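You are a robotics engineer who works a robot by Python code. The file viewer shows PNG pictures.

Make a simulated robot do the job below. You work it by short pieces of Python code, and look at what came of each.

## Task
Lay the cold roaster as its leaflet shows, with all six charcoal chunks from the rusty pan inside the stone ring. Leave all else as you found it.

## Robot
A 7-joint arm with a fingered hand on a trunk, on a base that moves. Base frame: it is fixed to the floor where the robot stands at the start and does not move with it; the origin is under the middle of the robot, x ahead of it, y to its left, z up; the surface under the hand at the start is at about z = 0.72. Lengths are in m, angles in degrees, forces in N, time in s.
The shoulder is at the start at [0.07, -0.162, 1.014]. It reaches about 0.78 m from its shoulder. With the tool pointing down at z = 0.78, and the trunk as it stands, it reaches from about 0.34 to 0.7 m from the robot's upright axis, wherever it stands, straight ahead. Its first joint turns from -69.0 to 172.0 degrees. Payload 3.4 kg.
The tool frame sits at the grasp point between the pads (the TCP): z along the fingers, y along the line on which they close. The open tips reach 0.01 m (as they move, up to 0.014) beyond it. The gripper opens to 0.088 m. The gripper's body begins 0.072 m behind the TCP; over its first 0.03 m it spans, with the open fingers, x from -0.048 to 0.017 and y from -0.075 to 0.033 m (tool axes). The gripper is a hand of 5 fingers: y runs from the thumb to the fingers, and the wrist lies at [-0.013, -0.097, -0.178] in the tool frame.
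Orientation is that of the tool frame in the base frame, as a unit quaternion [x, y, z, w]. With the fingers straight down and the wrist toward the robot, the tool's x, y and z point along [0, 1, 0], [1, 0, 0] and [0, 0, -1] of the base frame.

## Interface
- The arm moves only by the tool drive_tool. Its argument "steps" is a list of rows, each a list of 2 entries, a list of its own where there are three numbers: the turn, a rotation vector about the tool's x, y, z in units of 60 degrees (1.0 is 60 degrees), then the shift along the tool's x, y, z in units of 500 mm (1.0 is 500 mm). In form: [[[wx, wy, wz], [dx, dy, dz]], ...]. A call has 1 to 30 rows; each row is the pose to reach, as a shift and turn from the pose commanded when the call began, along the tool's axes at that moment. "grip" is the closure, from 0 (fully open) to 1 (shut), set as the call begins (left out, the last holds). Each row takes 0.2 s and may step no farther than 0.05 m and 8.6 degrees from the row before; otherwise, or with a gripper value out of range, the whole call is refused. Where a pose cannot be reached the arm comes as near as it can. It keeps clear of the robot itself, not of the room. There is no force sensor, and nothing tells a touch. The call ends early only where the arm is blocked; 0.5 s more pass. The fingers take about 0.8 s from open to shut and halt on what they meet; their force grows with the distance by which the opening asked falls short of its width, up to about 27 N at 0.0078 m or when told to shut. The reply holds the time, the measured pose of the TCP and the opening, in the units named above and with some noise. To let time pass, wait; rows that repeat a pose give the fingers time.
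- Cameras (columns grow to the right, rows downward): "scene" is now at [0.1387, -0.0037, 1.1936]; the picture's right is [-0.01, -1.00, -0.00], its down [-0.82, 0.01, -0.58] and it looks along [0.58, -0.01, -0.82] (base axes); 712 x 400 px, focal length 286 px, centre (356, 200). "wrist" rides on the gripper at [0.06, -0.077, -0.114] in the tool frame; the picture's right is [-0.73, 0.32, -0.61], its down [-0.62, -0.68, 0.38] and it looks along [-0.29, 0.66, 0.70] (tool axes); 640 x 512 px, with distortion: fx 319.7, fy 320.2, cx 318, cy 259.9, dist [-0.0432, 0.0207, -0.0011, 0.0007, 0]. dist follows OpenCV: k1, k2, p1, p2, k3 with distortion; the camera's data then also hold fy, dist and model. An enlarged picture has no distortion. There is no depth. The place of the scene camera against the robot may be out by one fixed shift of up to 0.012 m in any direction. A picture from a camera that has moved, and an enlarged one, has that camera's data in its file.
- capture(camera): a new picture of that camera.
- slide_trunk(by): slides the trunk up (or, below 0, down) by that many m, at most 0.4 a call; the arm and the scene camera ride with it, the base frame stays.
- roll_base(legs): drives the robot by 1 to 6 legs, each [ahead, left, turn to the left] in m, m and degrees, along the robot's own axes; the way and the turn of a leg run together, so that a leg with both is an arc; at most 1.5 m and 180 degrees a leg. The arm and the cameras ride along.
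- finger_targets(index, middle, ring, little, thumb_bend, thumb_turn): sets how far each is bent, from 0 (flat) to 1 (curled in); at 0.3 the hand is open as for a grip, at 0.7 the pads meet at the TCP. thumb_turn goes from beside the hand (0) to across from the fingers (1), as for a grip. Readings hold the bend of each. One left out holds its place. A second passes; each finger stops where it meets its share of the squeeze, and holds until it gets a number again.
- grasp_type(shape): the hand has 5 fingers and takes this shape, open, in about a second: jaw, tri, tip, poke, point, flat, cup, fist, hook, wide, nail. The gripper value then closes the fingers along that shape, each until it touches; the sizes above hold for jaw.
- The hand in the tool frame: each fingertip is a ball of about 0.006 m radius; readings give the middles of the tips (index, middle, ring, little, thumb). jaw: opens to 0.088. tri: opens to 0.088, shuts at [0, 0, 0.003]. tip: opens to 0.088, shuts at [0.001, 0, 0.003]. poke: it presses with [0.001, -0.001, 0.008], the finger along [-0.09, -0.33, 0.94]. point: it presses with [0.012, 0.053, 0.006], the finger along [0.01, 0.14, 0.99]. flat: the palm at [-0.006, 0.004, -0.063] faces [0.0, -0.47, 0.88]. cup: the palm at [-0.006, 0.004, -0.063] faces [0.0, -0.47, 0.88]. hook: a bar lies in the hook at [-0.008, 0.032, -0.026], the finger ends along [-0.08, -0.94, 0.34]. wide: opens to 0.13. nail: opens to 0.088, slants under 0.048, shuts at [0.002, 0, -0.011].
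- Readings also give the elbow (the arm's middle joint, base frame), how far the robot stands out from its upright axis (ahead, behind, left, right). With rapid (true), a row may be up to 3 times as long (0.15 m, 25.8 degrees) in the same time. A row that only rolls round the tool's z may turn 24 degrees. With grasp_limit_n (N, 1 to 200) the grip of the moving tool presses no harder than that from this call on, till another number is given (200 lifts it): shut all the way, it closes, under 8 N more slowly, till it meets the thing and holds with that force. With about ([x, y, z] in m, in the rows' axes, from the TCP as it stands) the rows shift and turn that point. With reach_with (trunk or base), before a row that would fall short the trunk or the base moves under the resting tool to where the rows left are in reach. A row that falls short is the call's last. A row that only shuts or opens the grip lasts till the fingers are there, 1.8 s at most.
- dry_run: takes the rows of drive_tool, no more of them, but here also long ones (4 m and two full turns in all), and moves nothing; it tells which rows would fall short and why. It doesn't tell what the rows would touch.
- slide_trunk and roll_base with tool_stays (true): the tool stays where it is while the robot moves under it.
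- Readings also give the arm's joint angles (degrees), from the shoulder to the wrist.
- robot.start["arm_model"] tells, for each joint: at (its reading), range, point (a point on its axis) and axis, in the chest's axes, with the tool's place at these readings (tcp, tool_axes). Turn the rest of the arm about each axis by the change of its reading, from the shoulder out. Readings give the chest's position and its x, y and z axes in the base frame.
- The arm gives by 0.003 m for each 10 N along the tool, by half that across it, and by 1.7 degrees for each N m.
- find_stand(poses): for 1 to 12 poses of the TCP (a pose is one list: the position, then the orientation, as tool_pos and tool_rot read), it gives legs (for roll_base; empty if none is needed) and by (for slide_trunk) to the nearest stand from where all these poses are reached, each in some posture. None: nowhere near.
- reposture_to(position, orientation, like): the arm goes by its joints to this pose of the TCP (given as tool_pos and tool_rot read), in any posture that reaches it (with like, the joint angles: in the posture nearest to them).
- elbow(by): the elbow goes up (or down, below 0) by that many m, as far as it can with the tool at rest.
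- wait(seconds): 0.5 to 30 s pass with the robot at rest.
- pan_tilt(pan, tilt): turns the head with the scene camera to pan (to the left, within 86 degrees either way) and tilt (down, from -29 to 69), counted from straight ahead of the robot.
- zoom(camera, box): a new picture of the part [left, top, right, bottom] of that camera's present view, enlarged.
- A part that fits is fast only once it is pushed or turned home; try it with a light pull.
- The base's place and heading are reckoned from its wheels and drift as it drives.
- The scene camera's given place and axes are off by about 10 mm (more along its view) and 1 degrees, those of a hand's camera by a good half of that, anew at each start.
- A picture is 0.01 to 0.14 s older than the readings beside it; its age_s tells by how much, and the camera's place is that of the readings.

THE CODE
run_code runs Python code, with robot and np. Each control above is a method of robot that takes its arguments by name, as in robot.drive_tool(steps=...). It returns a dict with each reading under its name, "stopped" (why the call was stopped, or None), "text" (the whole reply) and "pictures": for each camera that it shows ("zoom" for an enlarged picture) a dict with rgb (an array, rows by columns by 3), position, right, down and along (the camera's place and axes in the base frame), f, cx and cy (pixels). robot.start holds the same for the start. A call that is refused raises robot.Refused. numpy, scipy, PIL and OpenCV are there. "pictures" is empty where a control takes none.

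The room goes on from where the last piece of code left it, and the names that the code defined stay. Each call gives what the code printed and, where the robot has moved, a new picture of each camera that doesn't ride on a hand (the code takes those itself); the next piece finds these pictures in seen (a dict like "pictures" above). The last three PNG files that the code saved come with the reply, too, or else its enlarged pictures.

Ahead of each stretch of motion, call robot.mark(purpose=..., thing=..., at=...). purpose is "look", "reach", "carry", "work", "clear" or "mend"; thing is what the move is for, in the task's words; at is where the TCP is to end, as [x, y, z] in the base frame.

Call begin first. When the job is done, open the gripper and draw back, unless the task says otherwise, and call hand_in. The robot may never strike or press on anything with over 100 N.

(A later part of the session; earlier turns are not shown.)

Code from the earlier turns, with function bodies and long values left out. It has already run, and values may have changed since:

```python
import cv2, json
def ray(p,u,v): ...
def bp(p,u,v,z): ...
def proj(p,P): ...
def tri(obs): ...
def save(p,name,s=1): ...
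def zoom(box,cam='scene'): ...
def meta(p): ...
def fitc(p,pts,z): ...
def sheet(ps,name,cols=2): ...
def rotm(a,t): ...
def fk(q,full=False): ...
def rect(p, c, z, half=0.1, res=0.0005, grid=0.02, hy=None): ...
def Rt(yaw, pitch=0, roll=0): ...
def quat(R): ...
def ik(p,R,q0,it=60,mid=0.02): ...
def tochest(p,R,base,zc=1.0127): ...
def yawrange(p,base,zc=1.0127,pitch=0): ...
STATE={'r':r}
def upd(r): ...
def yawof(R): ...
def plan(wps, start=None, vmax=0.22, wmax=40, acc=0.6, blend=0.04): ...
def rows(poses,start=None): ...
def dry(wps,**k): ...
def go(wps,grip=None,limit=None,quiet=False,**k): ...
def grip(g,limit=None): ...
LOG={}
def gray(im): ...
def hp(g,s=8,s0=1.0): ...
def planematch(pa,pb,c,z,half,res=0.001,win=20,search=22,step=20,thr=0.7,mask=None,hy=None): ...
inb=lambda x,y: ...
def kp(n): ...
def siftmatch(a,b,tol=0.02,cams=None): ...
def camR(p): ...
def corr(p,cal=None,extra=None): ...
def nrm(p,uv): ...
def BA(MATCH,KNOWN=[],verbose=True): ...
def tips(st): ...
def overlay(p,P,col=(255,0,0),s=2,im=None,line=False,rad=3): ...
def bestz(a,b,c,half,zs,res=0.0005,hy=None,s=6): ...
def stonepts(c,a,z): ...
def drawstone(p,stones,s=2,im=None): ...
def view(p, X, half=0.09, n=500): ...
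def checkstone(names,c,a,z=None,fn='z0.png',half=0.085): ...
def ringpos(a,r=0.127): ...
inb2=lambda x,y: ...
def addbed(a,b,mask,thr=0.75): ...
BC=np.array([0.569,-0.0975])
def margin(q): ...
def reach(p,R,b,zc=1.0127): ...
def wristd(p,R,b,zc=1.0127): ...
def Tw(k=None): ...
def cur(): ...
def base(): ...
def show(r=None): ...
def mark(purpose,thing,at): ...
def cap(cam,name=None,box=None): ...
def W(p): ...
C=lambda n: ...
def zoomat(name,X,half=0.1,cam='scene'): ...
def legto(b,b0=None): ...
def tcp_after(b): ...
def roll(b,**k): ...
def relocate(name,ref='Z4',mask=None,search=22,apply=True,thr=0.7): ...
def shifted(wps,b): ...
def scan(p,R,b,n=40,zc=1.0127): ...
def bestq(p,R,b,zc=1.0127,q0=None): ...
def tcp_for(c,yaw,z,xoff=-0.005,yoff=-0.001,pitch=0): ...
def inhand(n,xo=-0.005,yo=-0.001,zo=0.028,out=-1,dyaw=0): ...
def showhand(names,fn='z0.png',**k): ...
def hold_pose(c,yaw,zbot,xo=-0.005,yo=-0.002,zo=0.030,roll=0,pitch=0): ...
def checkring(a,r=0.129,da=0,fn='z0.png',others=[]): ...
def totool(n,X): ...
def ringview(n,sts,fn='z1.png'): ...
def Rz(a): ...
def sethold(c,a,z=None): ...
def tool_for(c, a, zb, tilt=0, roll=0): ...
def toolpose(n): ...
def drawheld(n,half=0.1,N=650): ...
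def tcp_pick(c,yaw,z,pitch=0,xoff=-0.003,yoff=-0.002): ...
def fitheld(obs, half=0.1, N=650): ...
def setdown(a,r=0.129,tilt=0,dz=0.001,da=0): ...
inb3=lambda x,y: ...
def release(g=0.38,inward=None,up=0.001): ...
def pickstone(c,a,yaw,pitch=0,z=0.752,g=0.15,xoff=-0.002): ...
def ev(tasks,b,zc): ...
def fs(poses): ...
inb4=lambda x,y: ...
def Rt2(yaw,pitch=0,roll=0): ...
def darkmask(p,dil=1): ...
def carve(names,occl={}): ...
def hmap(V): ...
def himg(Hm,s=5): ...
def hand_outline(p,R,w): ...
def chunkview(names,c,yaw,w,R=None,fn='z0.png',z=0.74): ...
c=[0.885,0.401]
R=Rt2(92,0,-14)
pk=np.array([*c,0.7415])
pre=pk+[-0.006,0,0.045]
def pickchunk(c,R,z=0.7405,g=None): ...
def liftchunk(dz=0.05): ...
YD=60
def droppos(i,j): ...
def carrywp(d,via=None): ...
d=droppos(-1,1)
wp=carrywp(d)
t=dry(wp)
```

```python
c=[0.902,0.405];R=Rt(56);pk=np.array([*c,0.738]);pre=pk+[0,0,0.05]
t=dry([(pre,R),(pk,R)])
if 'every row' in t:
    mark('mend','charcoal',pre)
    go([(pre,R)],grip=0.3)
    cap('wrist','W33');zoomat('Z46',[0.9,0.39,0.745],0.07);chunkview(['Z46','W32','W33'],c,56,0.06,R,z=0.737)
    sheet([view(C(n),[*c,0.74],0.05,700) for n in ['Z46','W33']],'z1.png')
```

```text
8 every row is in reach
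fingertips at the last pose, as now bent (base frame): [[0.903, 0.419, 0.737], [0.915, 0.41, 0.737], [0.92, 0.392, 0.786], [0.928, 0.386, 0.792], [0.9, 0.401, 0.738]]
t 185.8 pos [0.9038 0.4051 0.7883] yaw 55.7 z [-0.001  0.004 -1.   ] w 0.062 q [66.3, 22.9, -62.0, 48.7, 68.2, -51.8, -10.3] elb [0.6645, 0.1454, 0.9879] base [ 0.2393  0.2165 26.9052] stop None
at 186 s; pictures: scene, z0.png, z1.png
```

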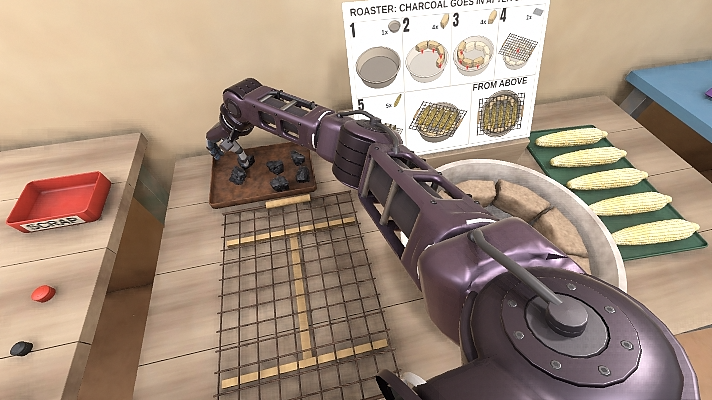

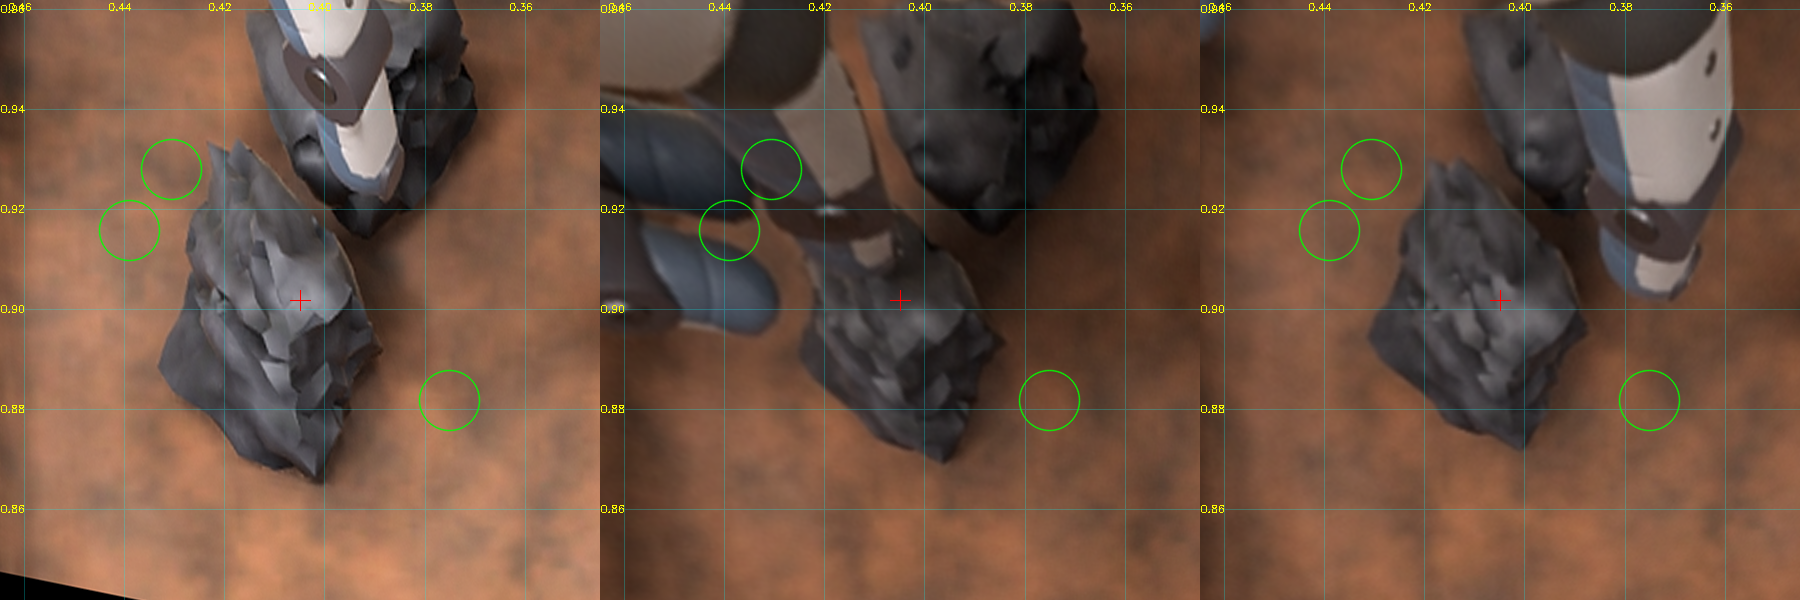

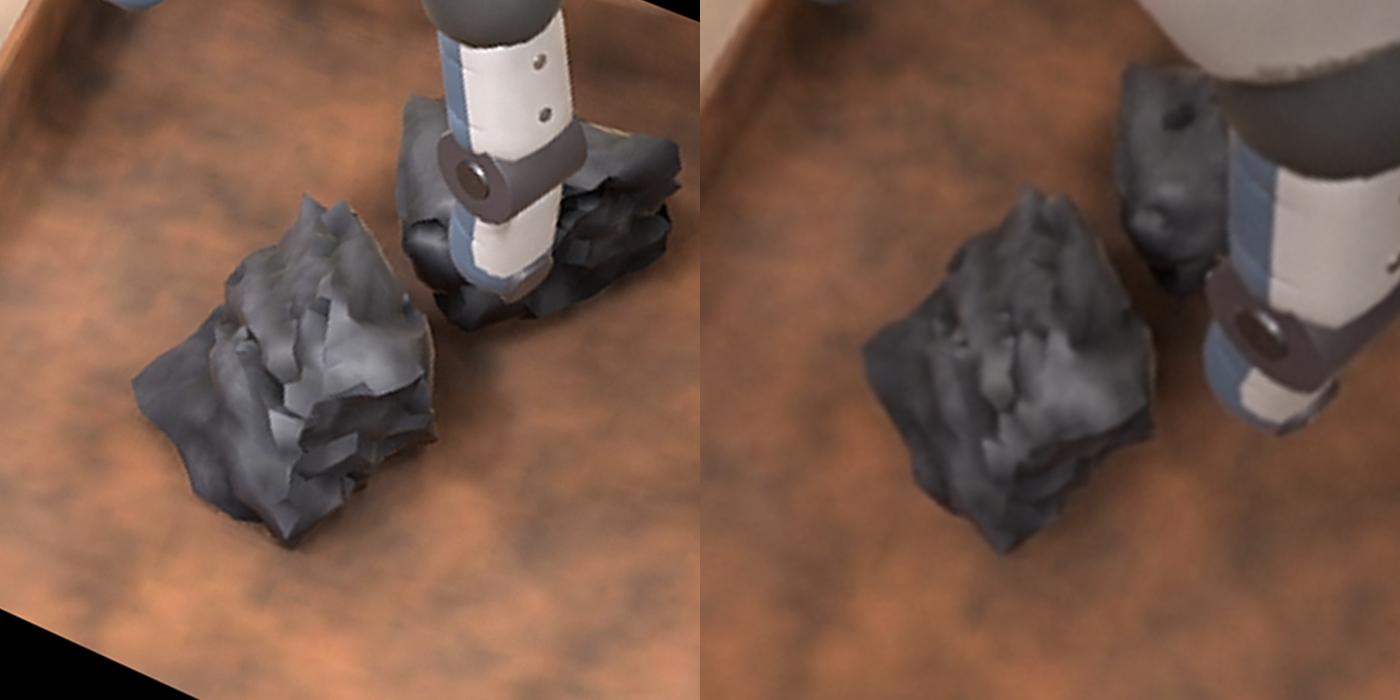

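```python
def pickchunk(c,R,z=0.7375,g=None,limit=6,purpose='reach'):
    pk=np.array([c[0],c[1],z]);mark(purpose,'charcoal',pk)
    go([(pk+[0,0,0.025],R,0.07,0.012),(pk,R,0.05)],grip=g)
    grip(1.0,limit=limit)
def liftchunk(dz=0.04):
    p0,R0=cur();go([(p0+[0,0,dz],R0,0.05)]);print(STATE['r']['fingertips'])
pickchunk([0.9005,0.406],Rt(53),purpose='mend')
cap('wrist','W34')
mark('carry','charcoal',d)
liftchunk(0.04)
cap('wrist','W35');sheet([LOG['W34'],LOG['W35']],'z0.png')
```

```text
t 187.2 pos [0.9004 0.406  0.7389] yaw 53.2 z [-0.001 -0.004 -1.   ] w 0.062 q [62.7, 19.0, -61.9, 41.2, 66.5, -45.9, -11.7] elb [0.6566, 0.1621, 0.9673] base [ 0.2393  0.2165 26.9052] stop None
t 188.8 pos [0.9007 0.406  0.7394] yaw 53.2 z [-0.004 -0.005 -1.   ] w 0.0367 q [62.8, 19.0, -61.9, 41.2, 66.5, -45.9, -11.7] elb [0.6581, 0.1621, 0.9687] base [ 0.2393  0.2165 26.9052] stop None
[[0.0088, 0.022, 0.0032], [-0.0071, 0.0227, 0.0039], [-0.021, -0.006, -0.0473], [-0.0312, -0.0074, -0.0531], [-0.0004, -0.0285, 0.004]] [0.56, 0.54, 0.96, 0.97, 0.51, 1.0]
t 190.3 pos [0.9016 0.4051 0.7781] yaw 53.2 z [-0.004 -0.005 -1.   ] w 0.035 q [65.8, 23.0, -64.3, 49.3, 66.5, -50.2, -5.7] elb [0.6662, 0.1446, 0.9853] base [ 0.2393  0.2165 26.9052] stop None
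[[0.0074, 0.0201, 0.0035], [-0.0078, 0.0229, 0.0037], [-0.0209, -0.0049, -0.0541], [-0.029, -0.0056, -0.0585], [0.0003, -0.0276, 0.0024]]
at 190 s; pictures: scene, z0.png
```

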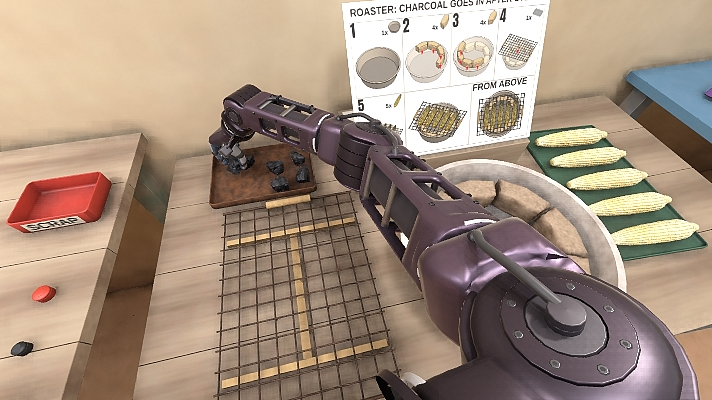

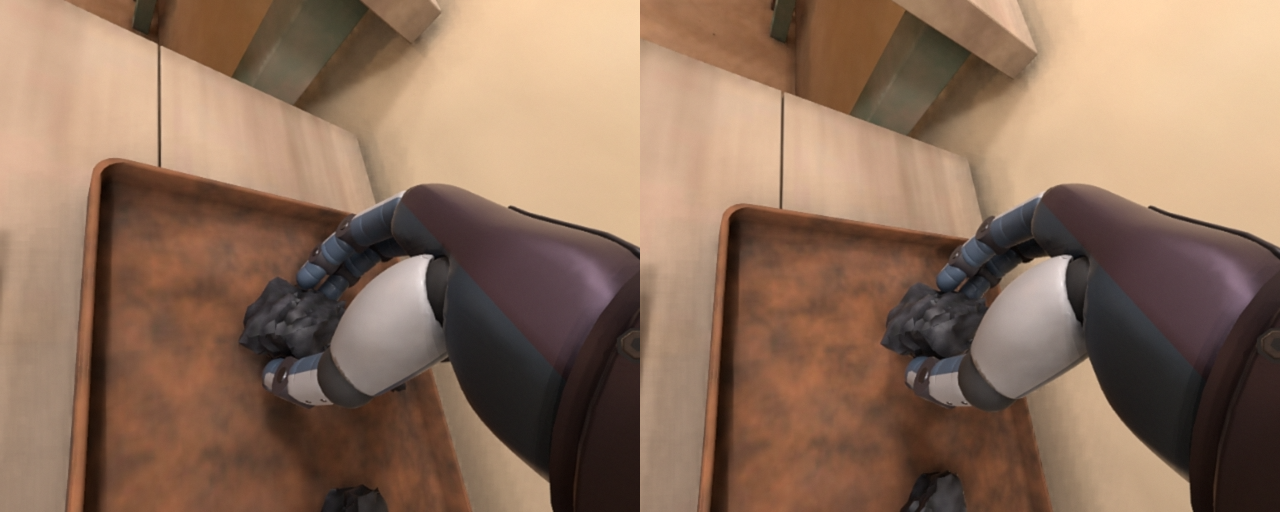

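```python
def droppos(i,j): return np.r_[BC+Rt(YD)[:2,0]*0.05*i+Rt(YD)[:2,1]*0.033*j,0.777]
d=droppos(-1,1)
wp=carrywp(d);t=dry(wp)
if 'every row' in t:
    mark('carry','charcoal',d);go(wp);print(STATE['r']['fingertips'])
    cap('wrist','W36');save(LOG['W36'],'z0.png',1.3)
    zoomat('Z47',[0.9,0.32,0.74],0.1);save(LOG['Z47'],'z1.png',2)
```

```text
21 every row is in reach
fingertips at the last pose, as now bent (base frame): [[0.634, -0.069, 0.771], [0.648, -0.074, 0.77], [0.645, -0.105, 0.828], [0.653, -0.109, 0.833], [0.617, -0.113, 0.772]]
t 195.0 pos [ 0.6264 -0.0931  0.775 ] yaw 59.9 z [ 0.004  0.007 -1.   ] w 0.035 q [79.3, 121.0, -116.8, 107.2, 132.2, -36.2, -81.5] elb [0.3804, -0.2014, 1.1097] base [ 0.2393  0.2165 26.9052] stop None
[[0.0068, 0.0171, 0.003], [-0.0075, 0.0219, 0.0042], [-0.0216, -0.0039, -0.0552], [-0.0307, -0.005, -0.0592], [0.0003, -0.0276, 0.0024]]
at 195 s; pictures: scene, z0.png, z1.png
```

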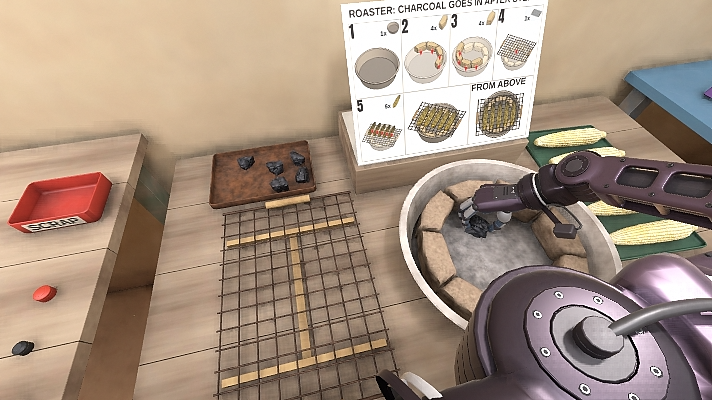

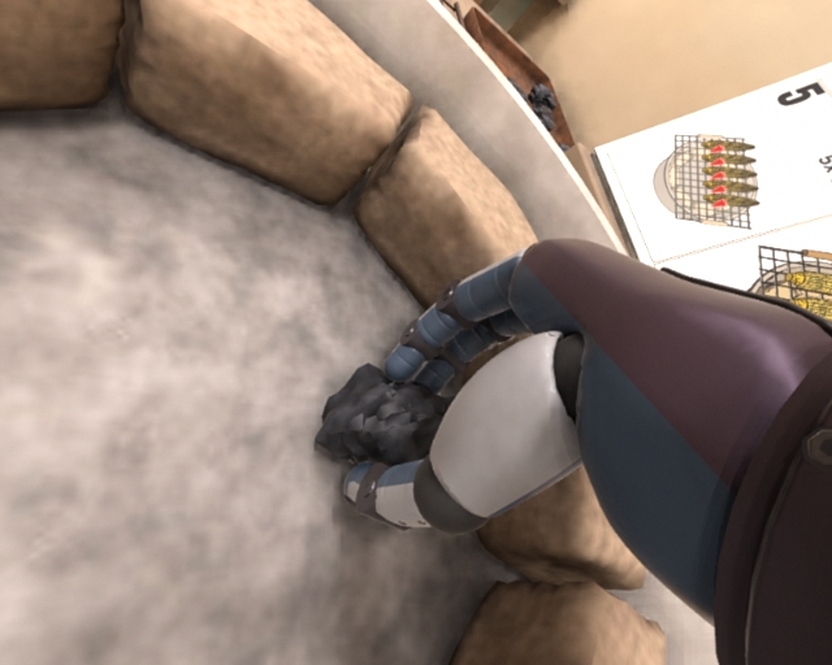

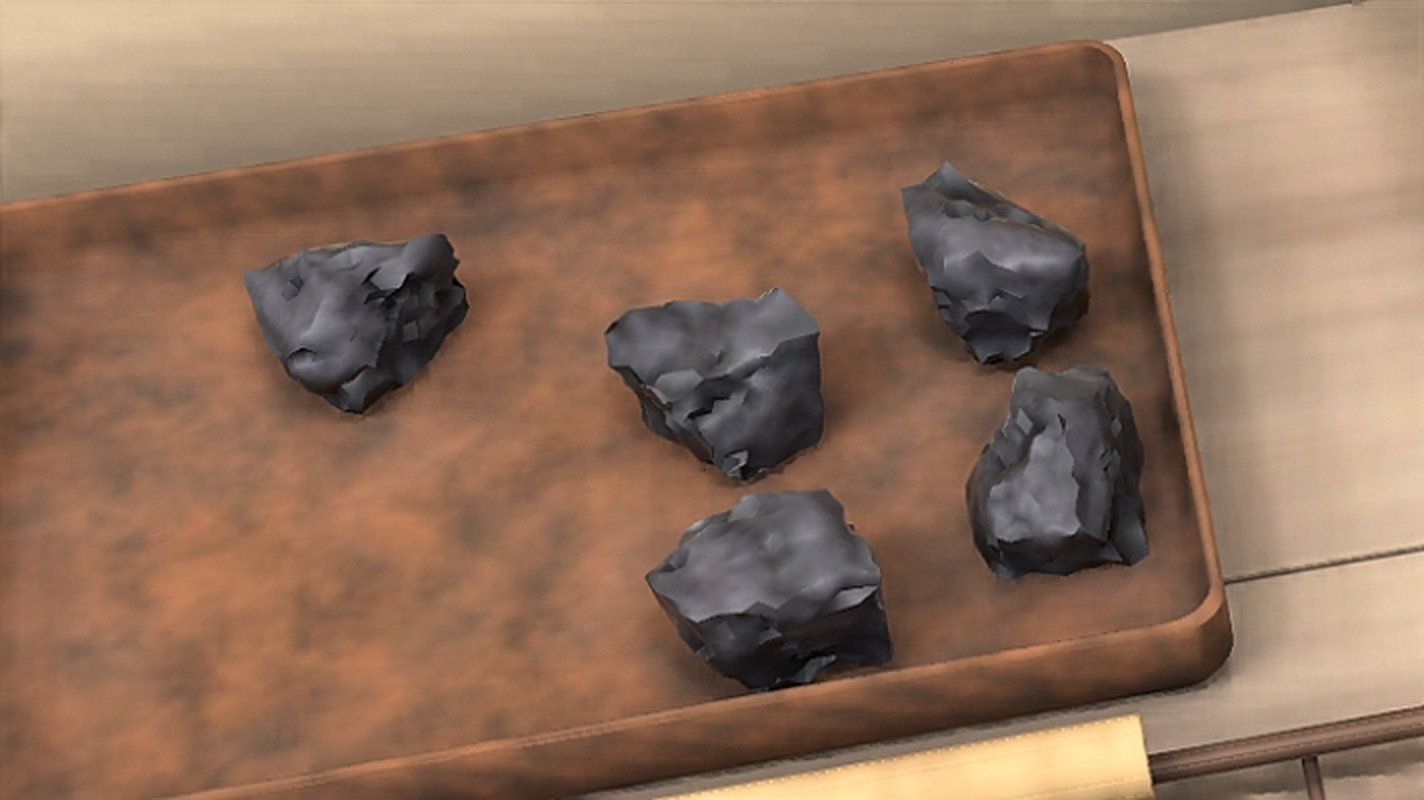

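```python
def backwp(pre,R):
    p0,R0=cur()
    return [(p0+[0,0,0.085],R0,0.14,0.035),([0.66,0.0,0.88],Rt(58),None,0.05),([0.75,0.21,0.865],Rt(55),None,0.06),(pre+[-0.025,-0.02,0.03],R,None,0.03),(pre,R,0.12)]
def dropchunk(g=0.4):
    mark('clear','charcoal',cur()[0]+[0,0,0.085]);grip(g)
c=[0.941,0.396]
for pit,rol in [(4,-8),(8,-10),(10,-14)]:
    R=Rt2(58,pit,rol);pre=np.array([*c,0.79]);wp=backwp(pre,R)
    t=dry(wp+[(np.array([*c,0.738]),R)])
    if 'every row' in t: break
print(pit,rol)
if 'every row' in t:
    dropchunk()
    mark('reach','charcoal',pre);go(backwp(pre,R))
    cap('wrist','W37');chunkview(['Z47','W32','W37'],c,58,0.053,R,z=0.737)
    sheet([view(C(n),[*c,0.74],0.045,600) for n in ['Z47','W28','W37']],'z1.png',3)
```

```text
21 every row is in reach
fingertips at the last pose, as now bent (base frame): [[0.947, 0.419, 0.734], [0.962, 0.415, 0.735], [0.95, 0.387, 0.793], [0.957, 0.381, 0.798], [0.929, 0.377, 0.732]]
4 -8
t 197.2 pos [ 0.6271 -0.0938  0.7744] yaw 59.8 z [ 0.006  0.007 -1.   ] w 0.0525 q [79.2, 120.8, -116.9, 107.5, 131.9, -35.6, -81.2] elb [0.3796, -0.2022, 1.107] base [ 0.2393  0.2165 26.9052] stop None
[[0.0076, 0.0324, 0.0025], [-0.008, 0.033, 0.0038], [-0.021, -0.0064, -0.046], [-0.03, -0.0063, -0.0522], [-0.0006, -0.0338, 0.0027]] [0.46, 0.46, 0.95, 0.96, 0.46, 1.0]
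t 201.5 pos [0.941  0.3989 0.7885] yaw 58.3 z [ 0.15  -0.011 -0.989] w 0.0525 q [67.3, 19.7, -60.2, 38.9, 67.7, -45.2, -23.2] elb [0.6646, 0.1613, 0.994] base [ 0.2393  0.2165 26.9052] stop None
at 202 s; pictures: scene, z0.png, z1.png
```

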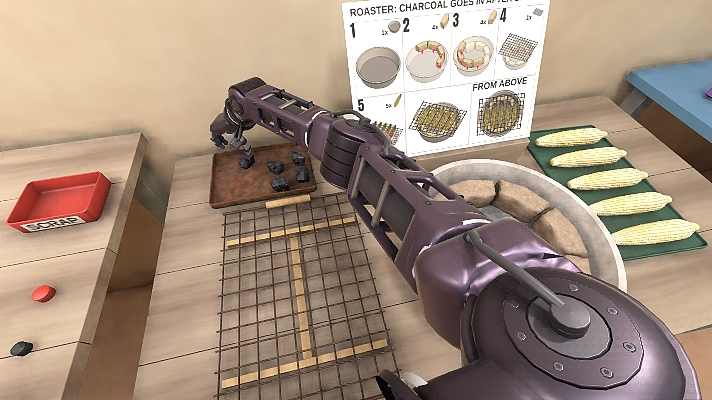

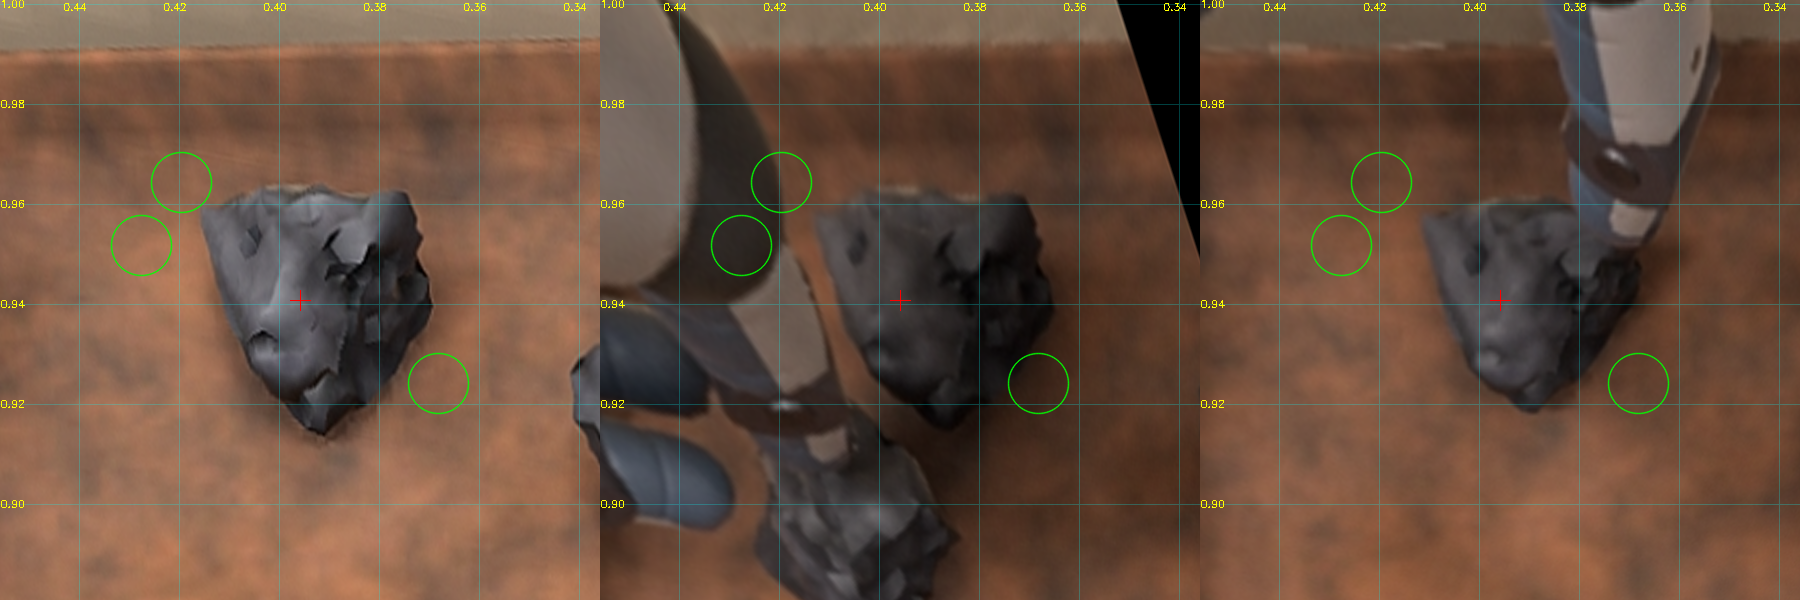

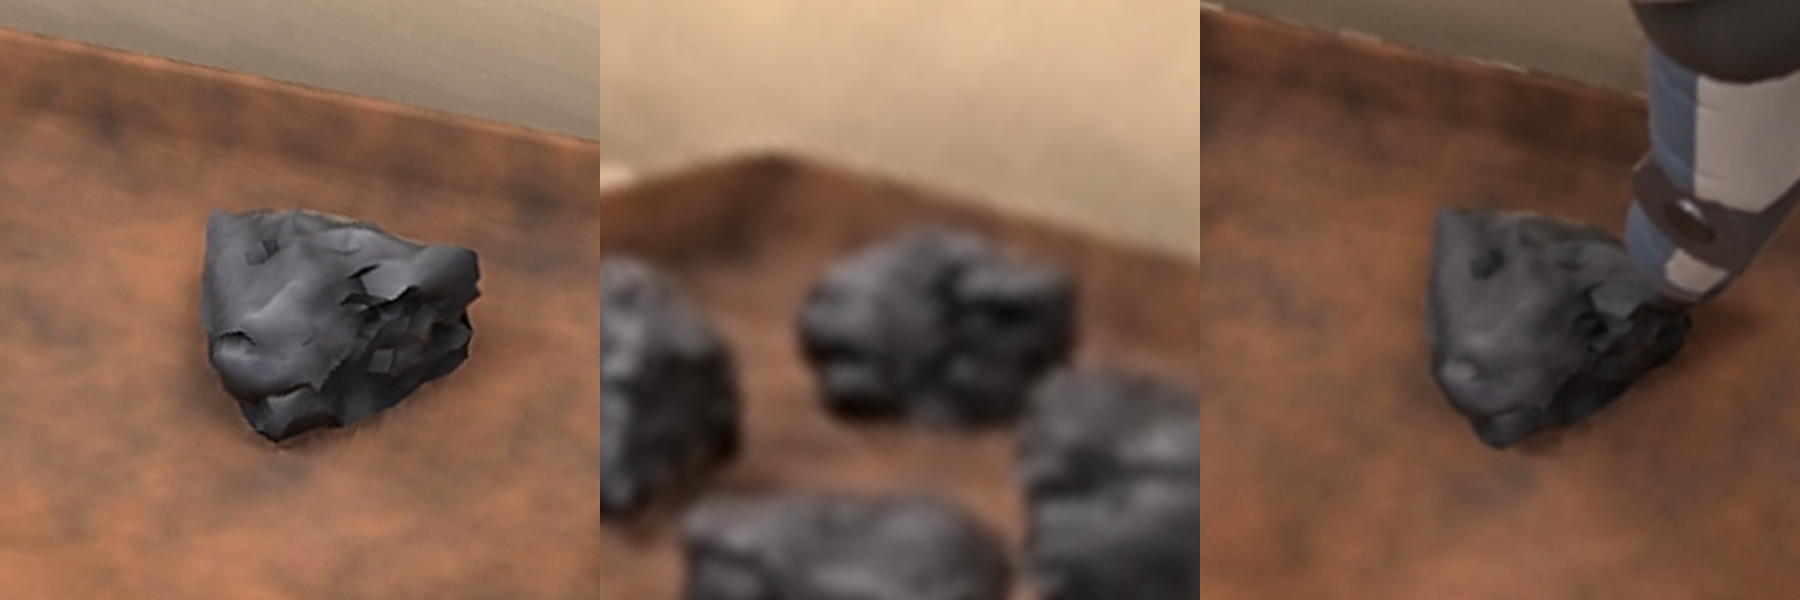

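```python
pickchunk([0.943,0.394],R,z=0.738)
d=droppos(0,1);mark('carry','charcoal',d)
liftchunk(0.04)
cap('wrist','W38');save(LOG['W38'],'z0.png',1.3)
```

```text
t 203.1 pos [0.9427 0.3947 0.7369] yaw 57.8 z [ 0.16  -0.015 -0.987] w 0.0525 q [65.0, 13.4, -56.5, 23.4, 72.4, -38.2, -37.0] elb [0.6536, 0.1931, 0.9798] base [ 0.2393  0.2165 26.9052] stop None
t 204.6 pos [0.9431 0.3948 0.7371] yaw 57.8 z [ 0.16  -0.015 -0.987] w 0.0336 q [65.1, 13.2, -56.4, 22.9, 72.5, -38.1, -37.4] elb [0.6528, 0.1921, 0.9777] base [ 0.2393  0.2165 26.9052] stop None
[[0.0072, 0.0235, 0.0024], [-0.0062, 0.0161, 0.0044], [-0.0214, -0.007, -0.0469], [-0.0297, -0.0067, -0.0511], [-0.0002, -0.0272, 0.0028]] [0.53, 0.6, 0.95, 0.96, 0.52, 1.0]
t 206.3 pos [0.9436 0.3957 0.7769] yaw 57.8 z [ 0.159 -0.017 -0.987] w 0.0317 q [66.0, 19.5, -58.9, 38.0, 66.3, -44.0, -23.9] elb [0.6648, 0.1656, 0.9874] base [ 0.2393  0.2165 26.9052] stop None
[[0.0073, 0.0231, 0.0029], [-0.0065, 0.0158, 0.0028], [-0.0215, -0.0044, -0.0525], [-0.0316, -0.0054, -0.0577], [-0.0005, -0.0249, 0.0023]]
at 206 s; pictures: scene, z0.png
```

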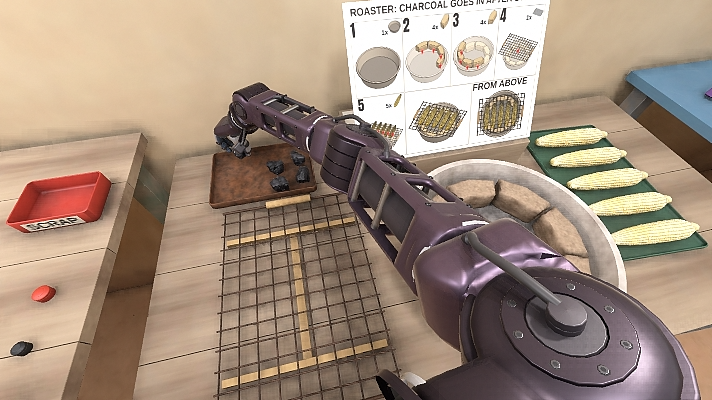

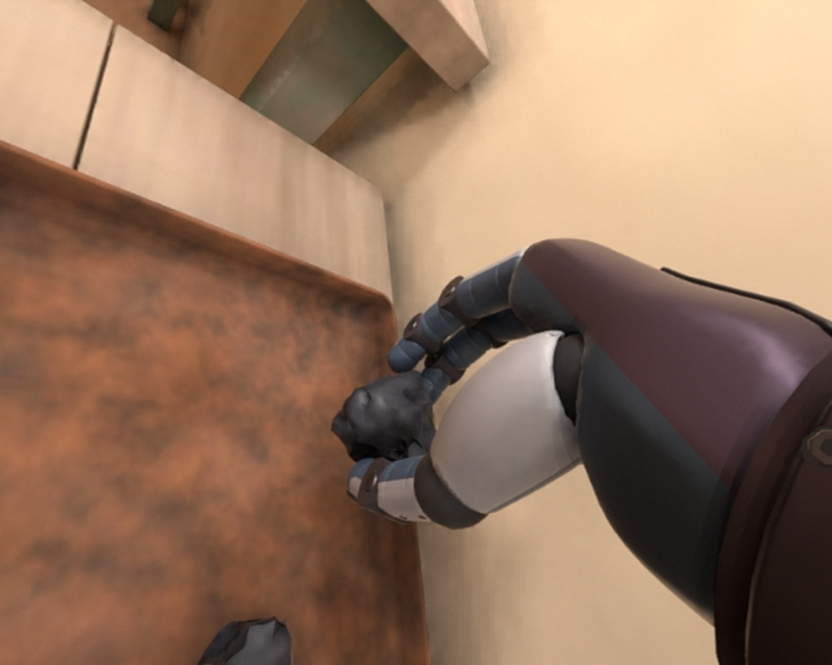

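```python
def deliver(d,via=None):
    wp=carrywp(d,via);t=dry(wp)
    if 'every row' not in t: return False
    mark('carry','charcoal',d);go(wp);print(STATE['r']['fingertips'])
    return STATE['r']['grip_width']>0.012
def nextchunk(c,R,name,w=0.046,h=0.79,refs=['Z47','W30']):
    pre=np.array([*c,h]);t=dry(backwp(pre,R)+[(np.array([*c,0.738]),R)])
    if 'every row' not in t: return False
    cap('wrist',name+'d');zoomat(name+'s',[0.9,0.3,0.74],0.09)
    dropchunk(1-w/0.088)
    mark('reach','charcoal',pre);go(backwp(pre,R))
    cap('wrist',name);chunkview([name+'s']+refs[1:]+[name],c,0,w,R,z=0.737)
    sheet([view(C(n),[*c,0.74],0.045,600) for n in [name+'s','W28',name]]+[LOG[name+'d']],'z1.png',4)
    return True
if deliver(d):
    c=[0.904,0.314];R=Rt(20);nextchunk(c,R,'W39',refs=['Z47','W32'])
```

```text
21 every row is in reach
fingertips at the last pose, as now bent (base frame): [[0.592, -0.045, 0.776], [0.6, -0.058, 0.776], [0.602, -0.083, 0.832], [0.61, -0.089, 0.837], [0.574, -0.09, 0.777]]
t 211.0 pos [ 0.5832 -0.0711  0.7773] yaw 60.1 z [ 0.001 -0.004 -1.   ] w 0.031 q [77.1, 127.0, -118.4, 118.0, 124.6, -31.4, -76.7] elb [0.3482, -0.2012, 1.1198] base [ 0.2393  0.2165 26.9052] stop None
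[[0.0084, 0.0231, 0.0049], [-0.0065, 0.0158, 0.0028], [-0.021, -0.0028, -0.0547], [-0.0307, -0.0046, -0.06], [-0.0008, -0.0252, 0.0019]]
20 every row is in reach
fingertips at the last pose, as now bent (base frame): [[0.926, 0.332, 0.737], [0.924, 0.316, 0.737], [0.911, 0.296, 0.795], [0.913, 0.286, 0.8], [0.884, 0.307, 0.738]]
t 212.3 pos [ 0.5831 -0.0713  0.7777] yaw 60.1 z [ 0.001 -0.004 -1.   ] w 0.046 q [77.1, 127.0, -118.3, 118.0, 124.6, -31.4, -76.6] elb [0.3495, -0.2003, 1.1188] base [ 0.2393  0.2165 26.9052] stop None
[[0.0076, 0.0294, 0.0028], [-0.007, 0.0287, 0.0034], [-0.0212, -0.0064, -0.0479], [-0.0303, -0.0067, -0.0523], [0.0002, -0.0292, 0.0021]] [0.49, 0.49, 0.96, 0.97, 0.49, 1.0]
t 217.2 pos [0.9063 0.3126 0.7921] yaw 20.1 z [-0.004  0.001 -1.   ] w 0.046 q [57.9, 36.2, -58.0, 73.8, 39.0, -64.0, 41.4] elb [0.6565, 0.0651, 0.9716] base [ 0.2393  0.2165 26.9052] stop None
at 217 s; pictures: scene, z0.png
```

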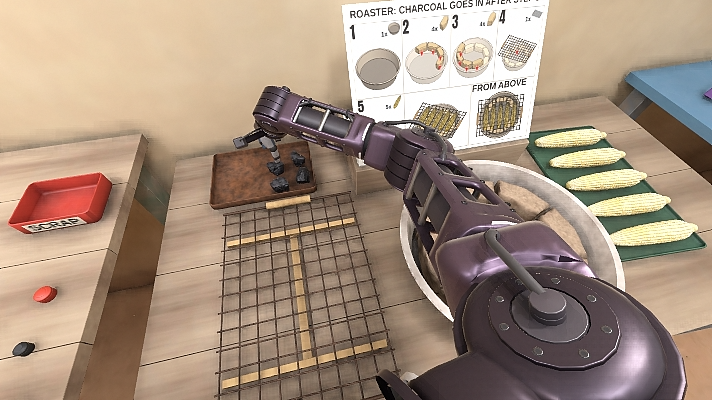

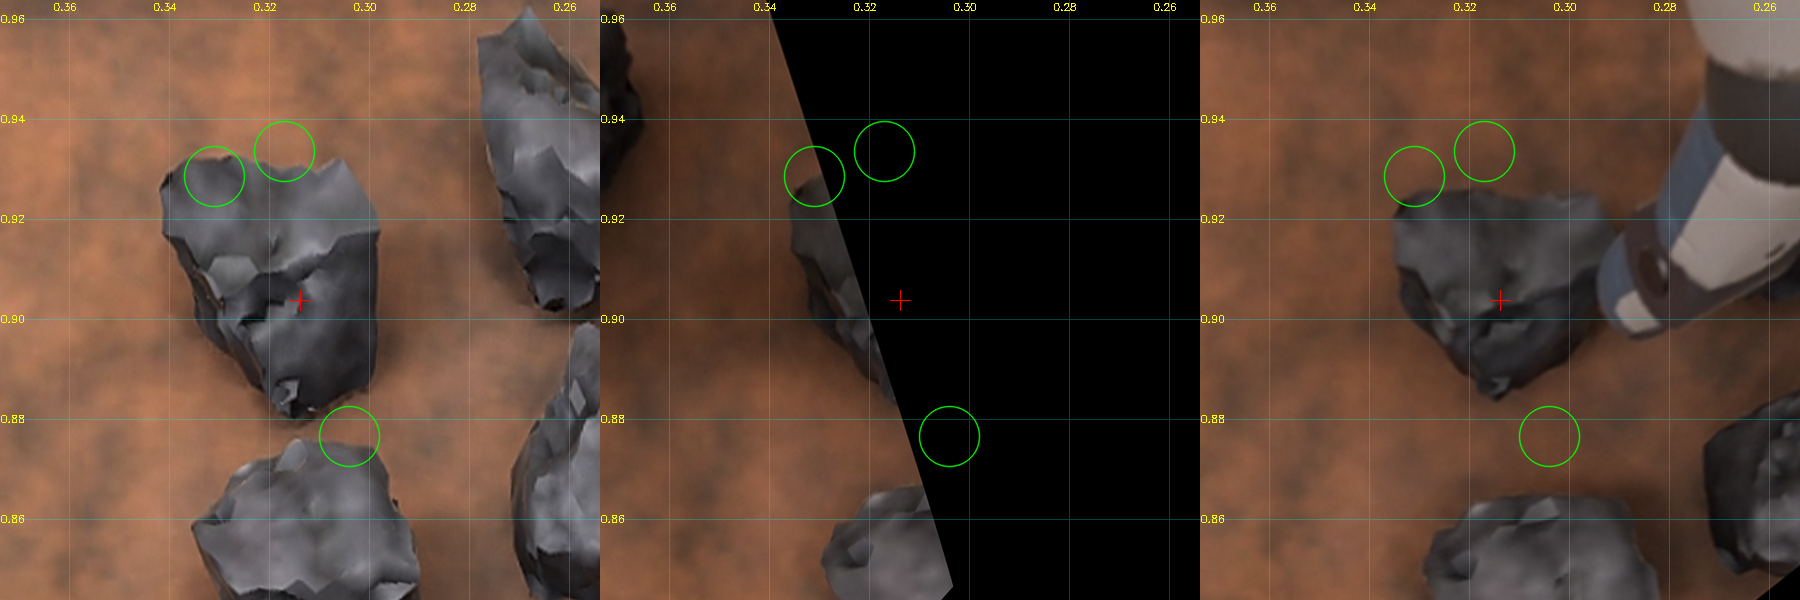

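```python
pickchunk([0.9045,0.310],Rt(18),z=0.7375)
d=droppos(1,1);mark('carry','charcoal',d)
liftchunk(0.04)
cap('wrist','W40');sheet([LOG['W39d'],LOG['W40']],'z0.png')
```

```text
t 218.6 pos [0.9047 0.3103 0.7378] yaw 18.0 z [ 0.001  0.002 -1.   ] w 0.046 q [54.3, 33.9, -60.8, 68.6, 34.9, -57.5, 45.5] elb [0.6476, 0.0764, 0.9483] base [ 0.2393  0.2165 26.9052] stop None
t 219.8 pos [0.9048 0.31   0.7379] yaw 18.0 z [ 0.001  0.002 -1.   ] w 0.0327 q [54.3, 34.0, -60.8, 68.6, 35.0, -57.4, 45.4] elb [0.6462, 0.0762, 0.9497] base [ 0.2393  0.2165 26.9052] stop None
[[0.0075, 0.0225, 0.0032], [-0.0076, 0.0176, 0.0036], [-0.0208, -0.0057, -0.048], [-0.0301, -0.0072, -0.0533], [-0.0004, -0.0233, 0.0018]] [0.54, 0.59, 0.96, 0.97, 0.53, 1.0]
t 221.3 pos [0.9043 0.3117 0.7766] yaw 18.0 z [ 0.001  0.002 -1.   ] w 0.0008 q [56.9, 36.1, -59.4, 74.1, 36.8, -63.4, 45.2] elb [0.6551, 0.0669, 0.9646] base [ 0.2393  0.2165 26.9052] stop None
[[0.0058, 0.0066, 0.0038], [-0.0061, 0.0043, 0.0038], [-0.0209, -0.0065, -0.0468], [-0.0314, -0.0072, -0.0523], [-0.0001, -0.0094, 0.0036]]
at 221 s; pictures: scene, z0.png
```

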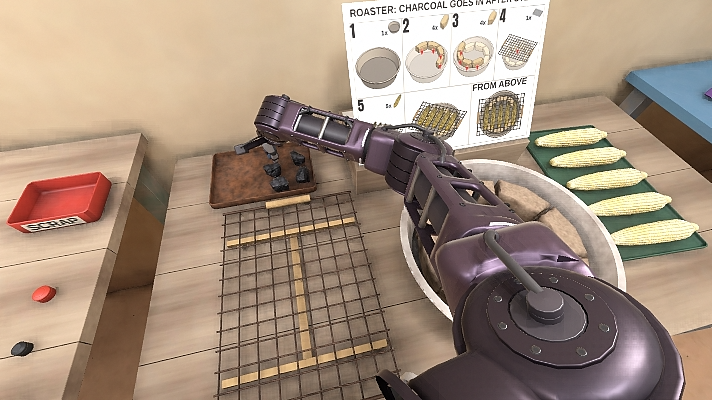

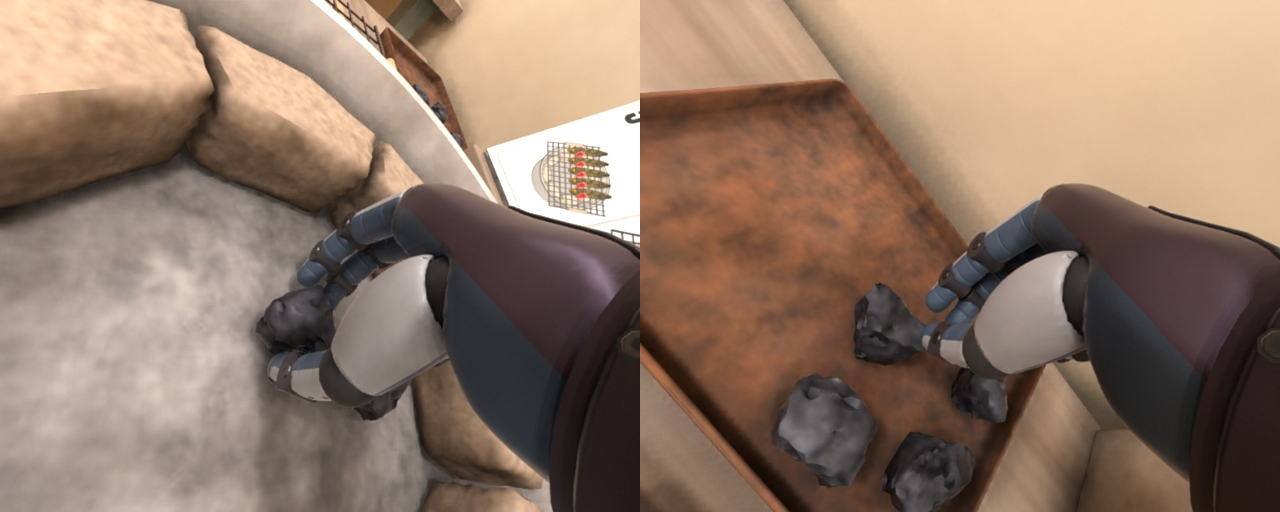

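```python
zoomat('Z48',[0.9,0.3,0.745],0.07)
c=[0.905,0.32]
sheet([rect(C(n),c,0.737,0.06,0.0002,0.02) for n in ['Z48','W40','W39']],'z0.png',3)
sheet([view(C(n),[*c,0.74],0.04,600) for n in ['Z48','W40','W28']],'z1.png',3)
```

```text
at 221 s; pictures: z0.png, z1.png
```

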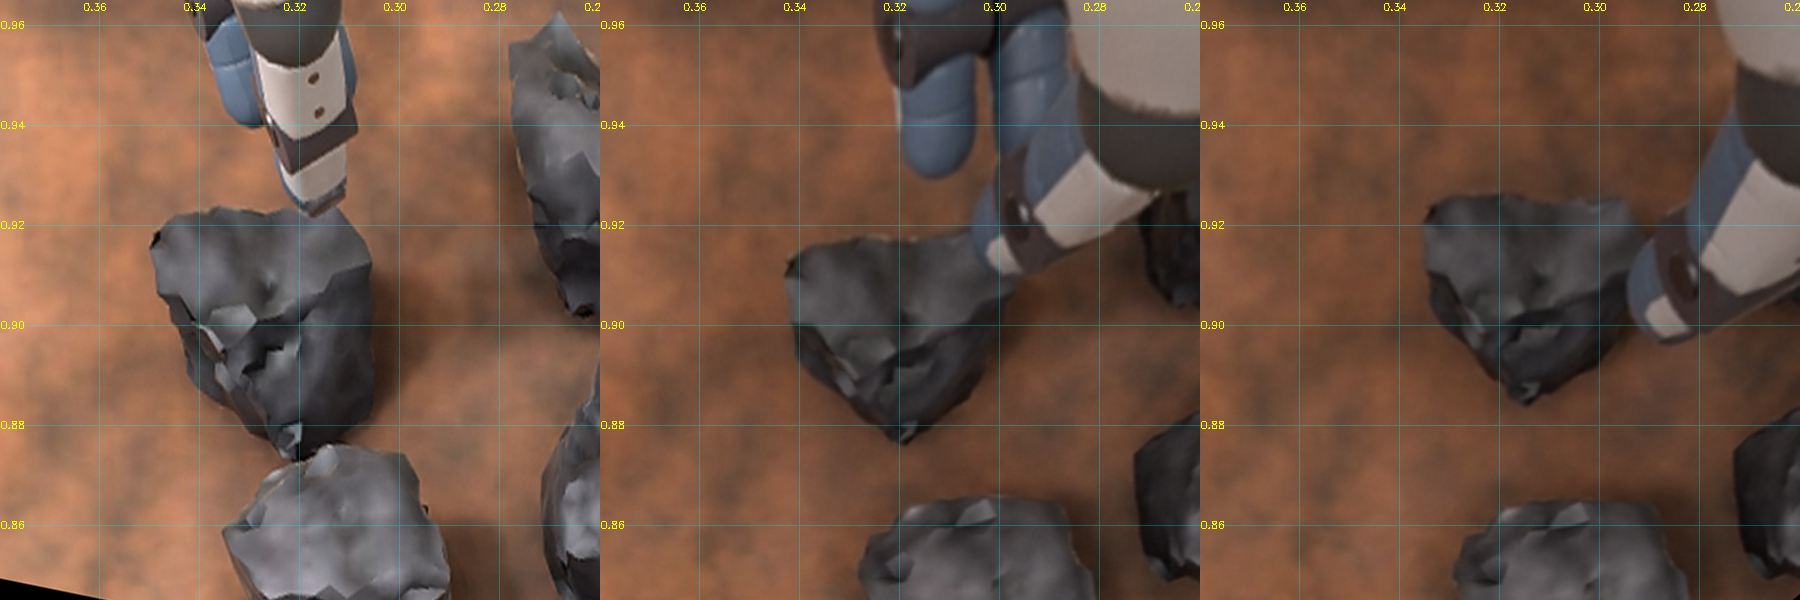

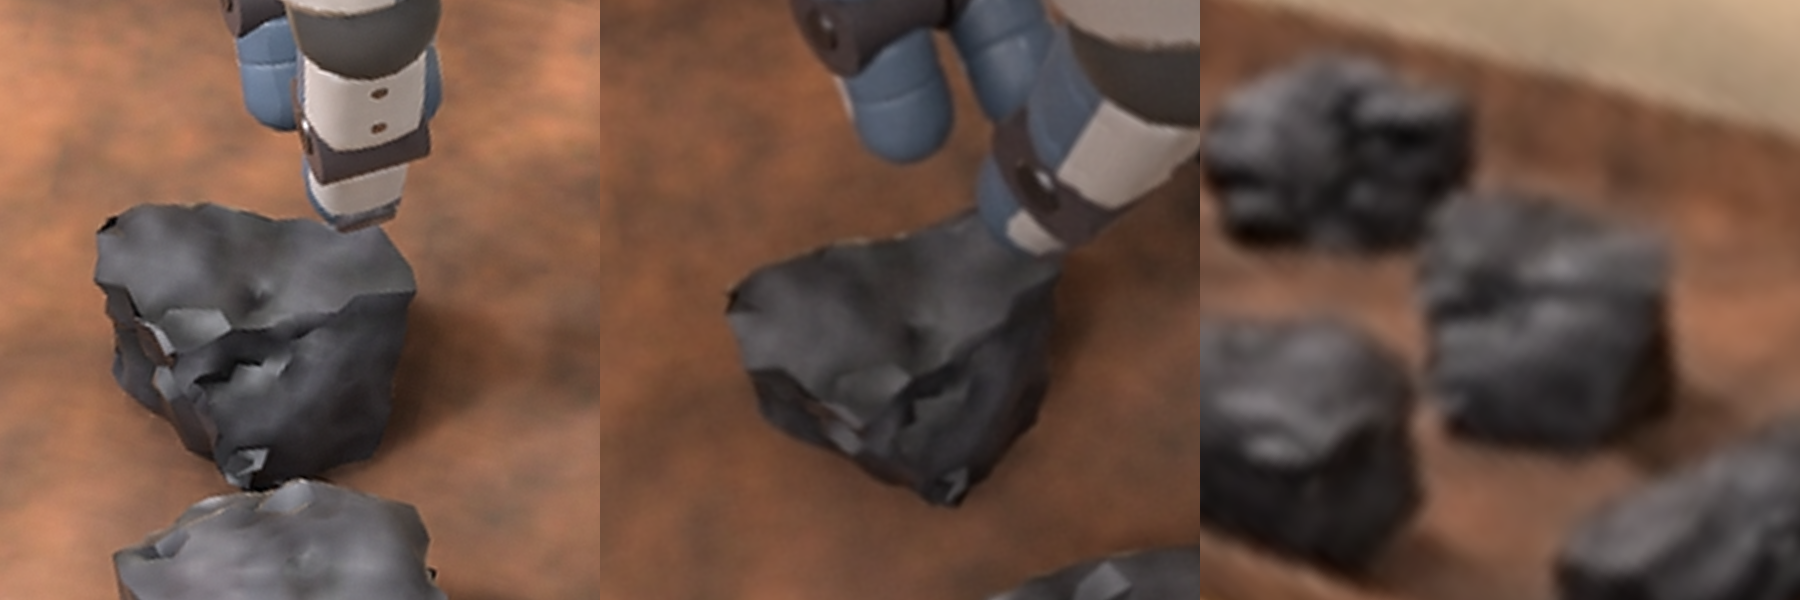

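```python
c=[0.9005,0.323];R=Rt2(84,0,-9);pre=np.array([*c,0.785])
t=dry([(pre,R),(np.array([*c,0.738]),R)])
if 'every row' in t:
    mark('mend','charcoal',pre);go([(pre,R)],grip=0.35)
    cap('wrist','W41');chunkview(['Z48','W40','W41'],c,0,0.057,R,z=0.737)
    sheet([view(C(n),[0.9,0.3,0.74],0.08,800) for n in ['W41']],'z1.png',1)
```

```text
11 every row is in reach
fingertips at the last pose, as now bent (base frame): [[0.896, 0.333, 0.734], [0.91, 0.329, 0.736], [0.914, 0.318, 0.788], [0.923, 0.316, 0.795], [0.901, 0.317, 0.736]]
t 223.7 pos [0.9018 0.3209 0.7852] yaw 83.8 z [ 0.157 -0.013 -0.987] w 0.06 q [62.5, 35.7, -60.0, 56.6, 86.4, -55.8, -51.7] elb [0.6643, 0.072, 0.9852] base [ 0.2393  0.2165 26.9052] stop None
at 224 s; pictures: scene, z0.png, z1.png
```

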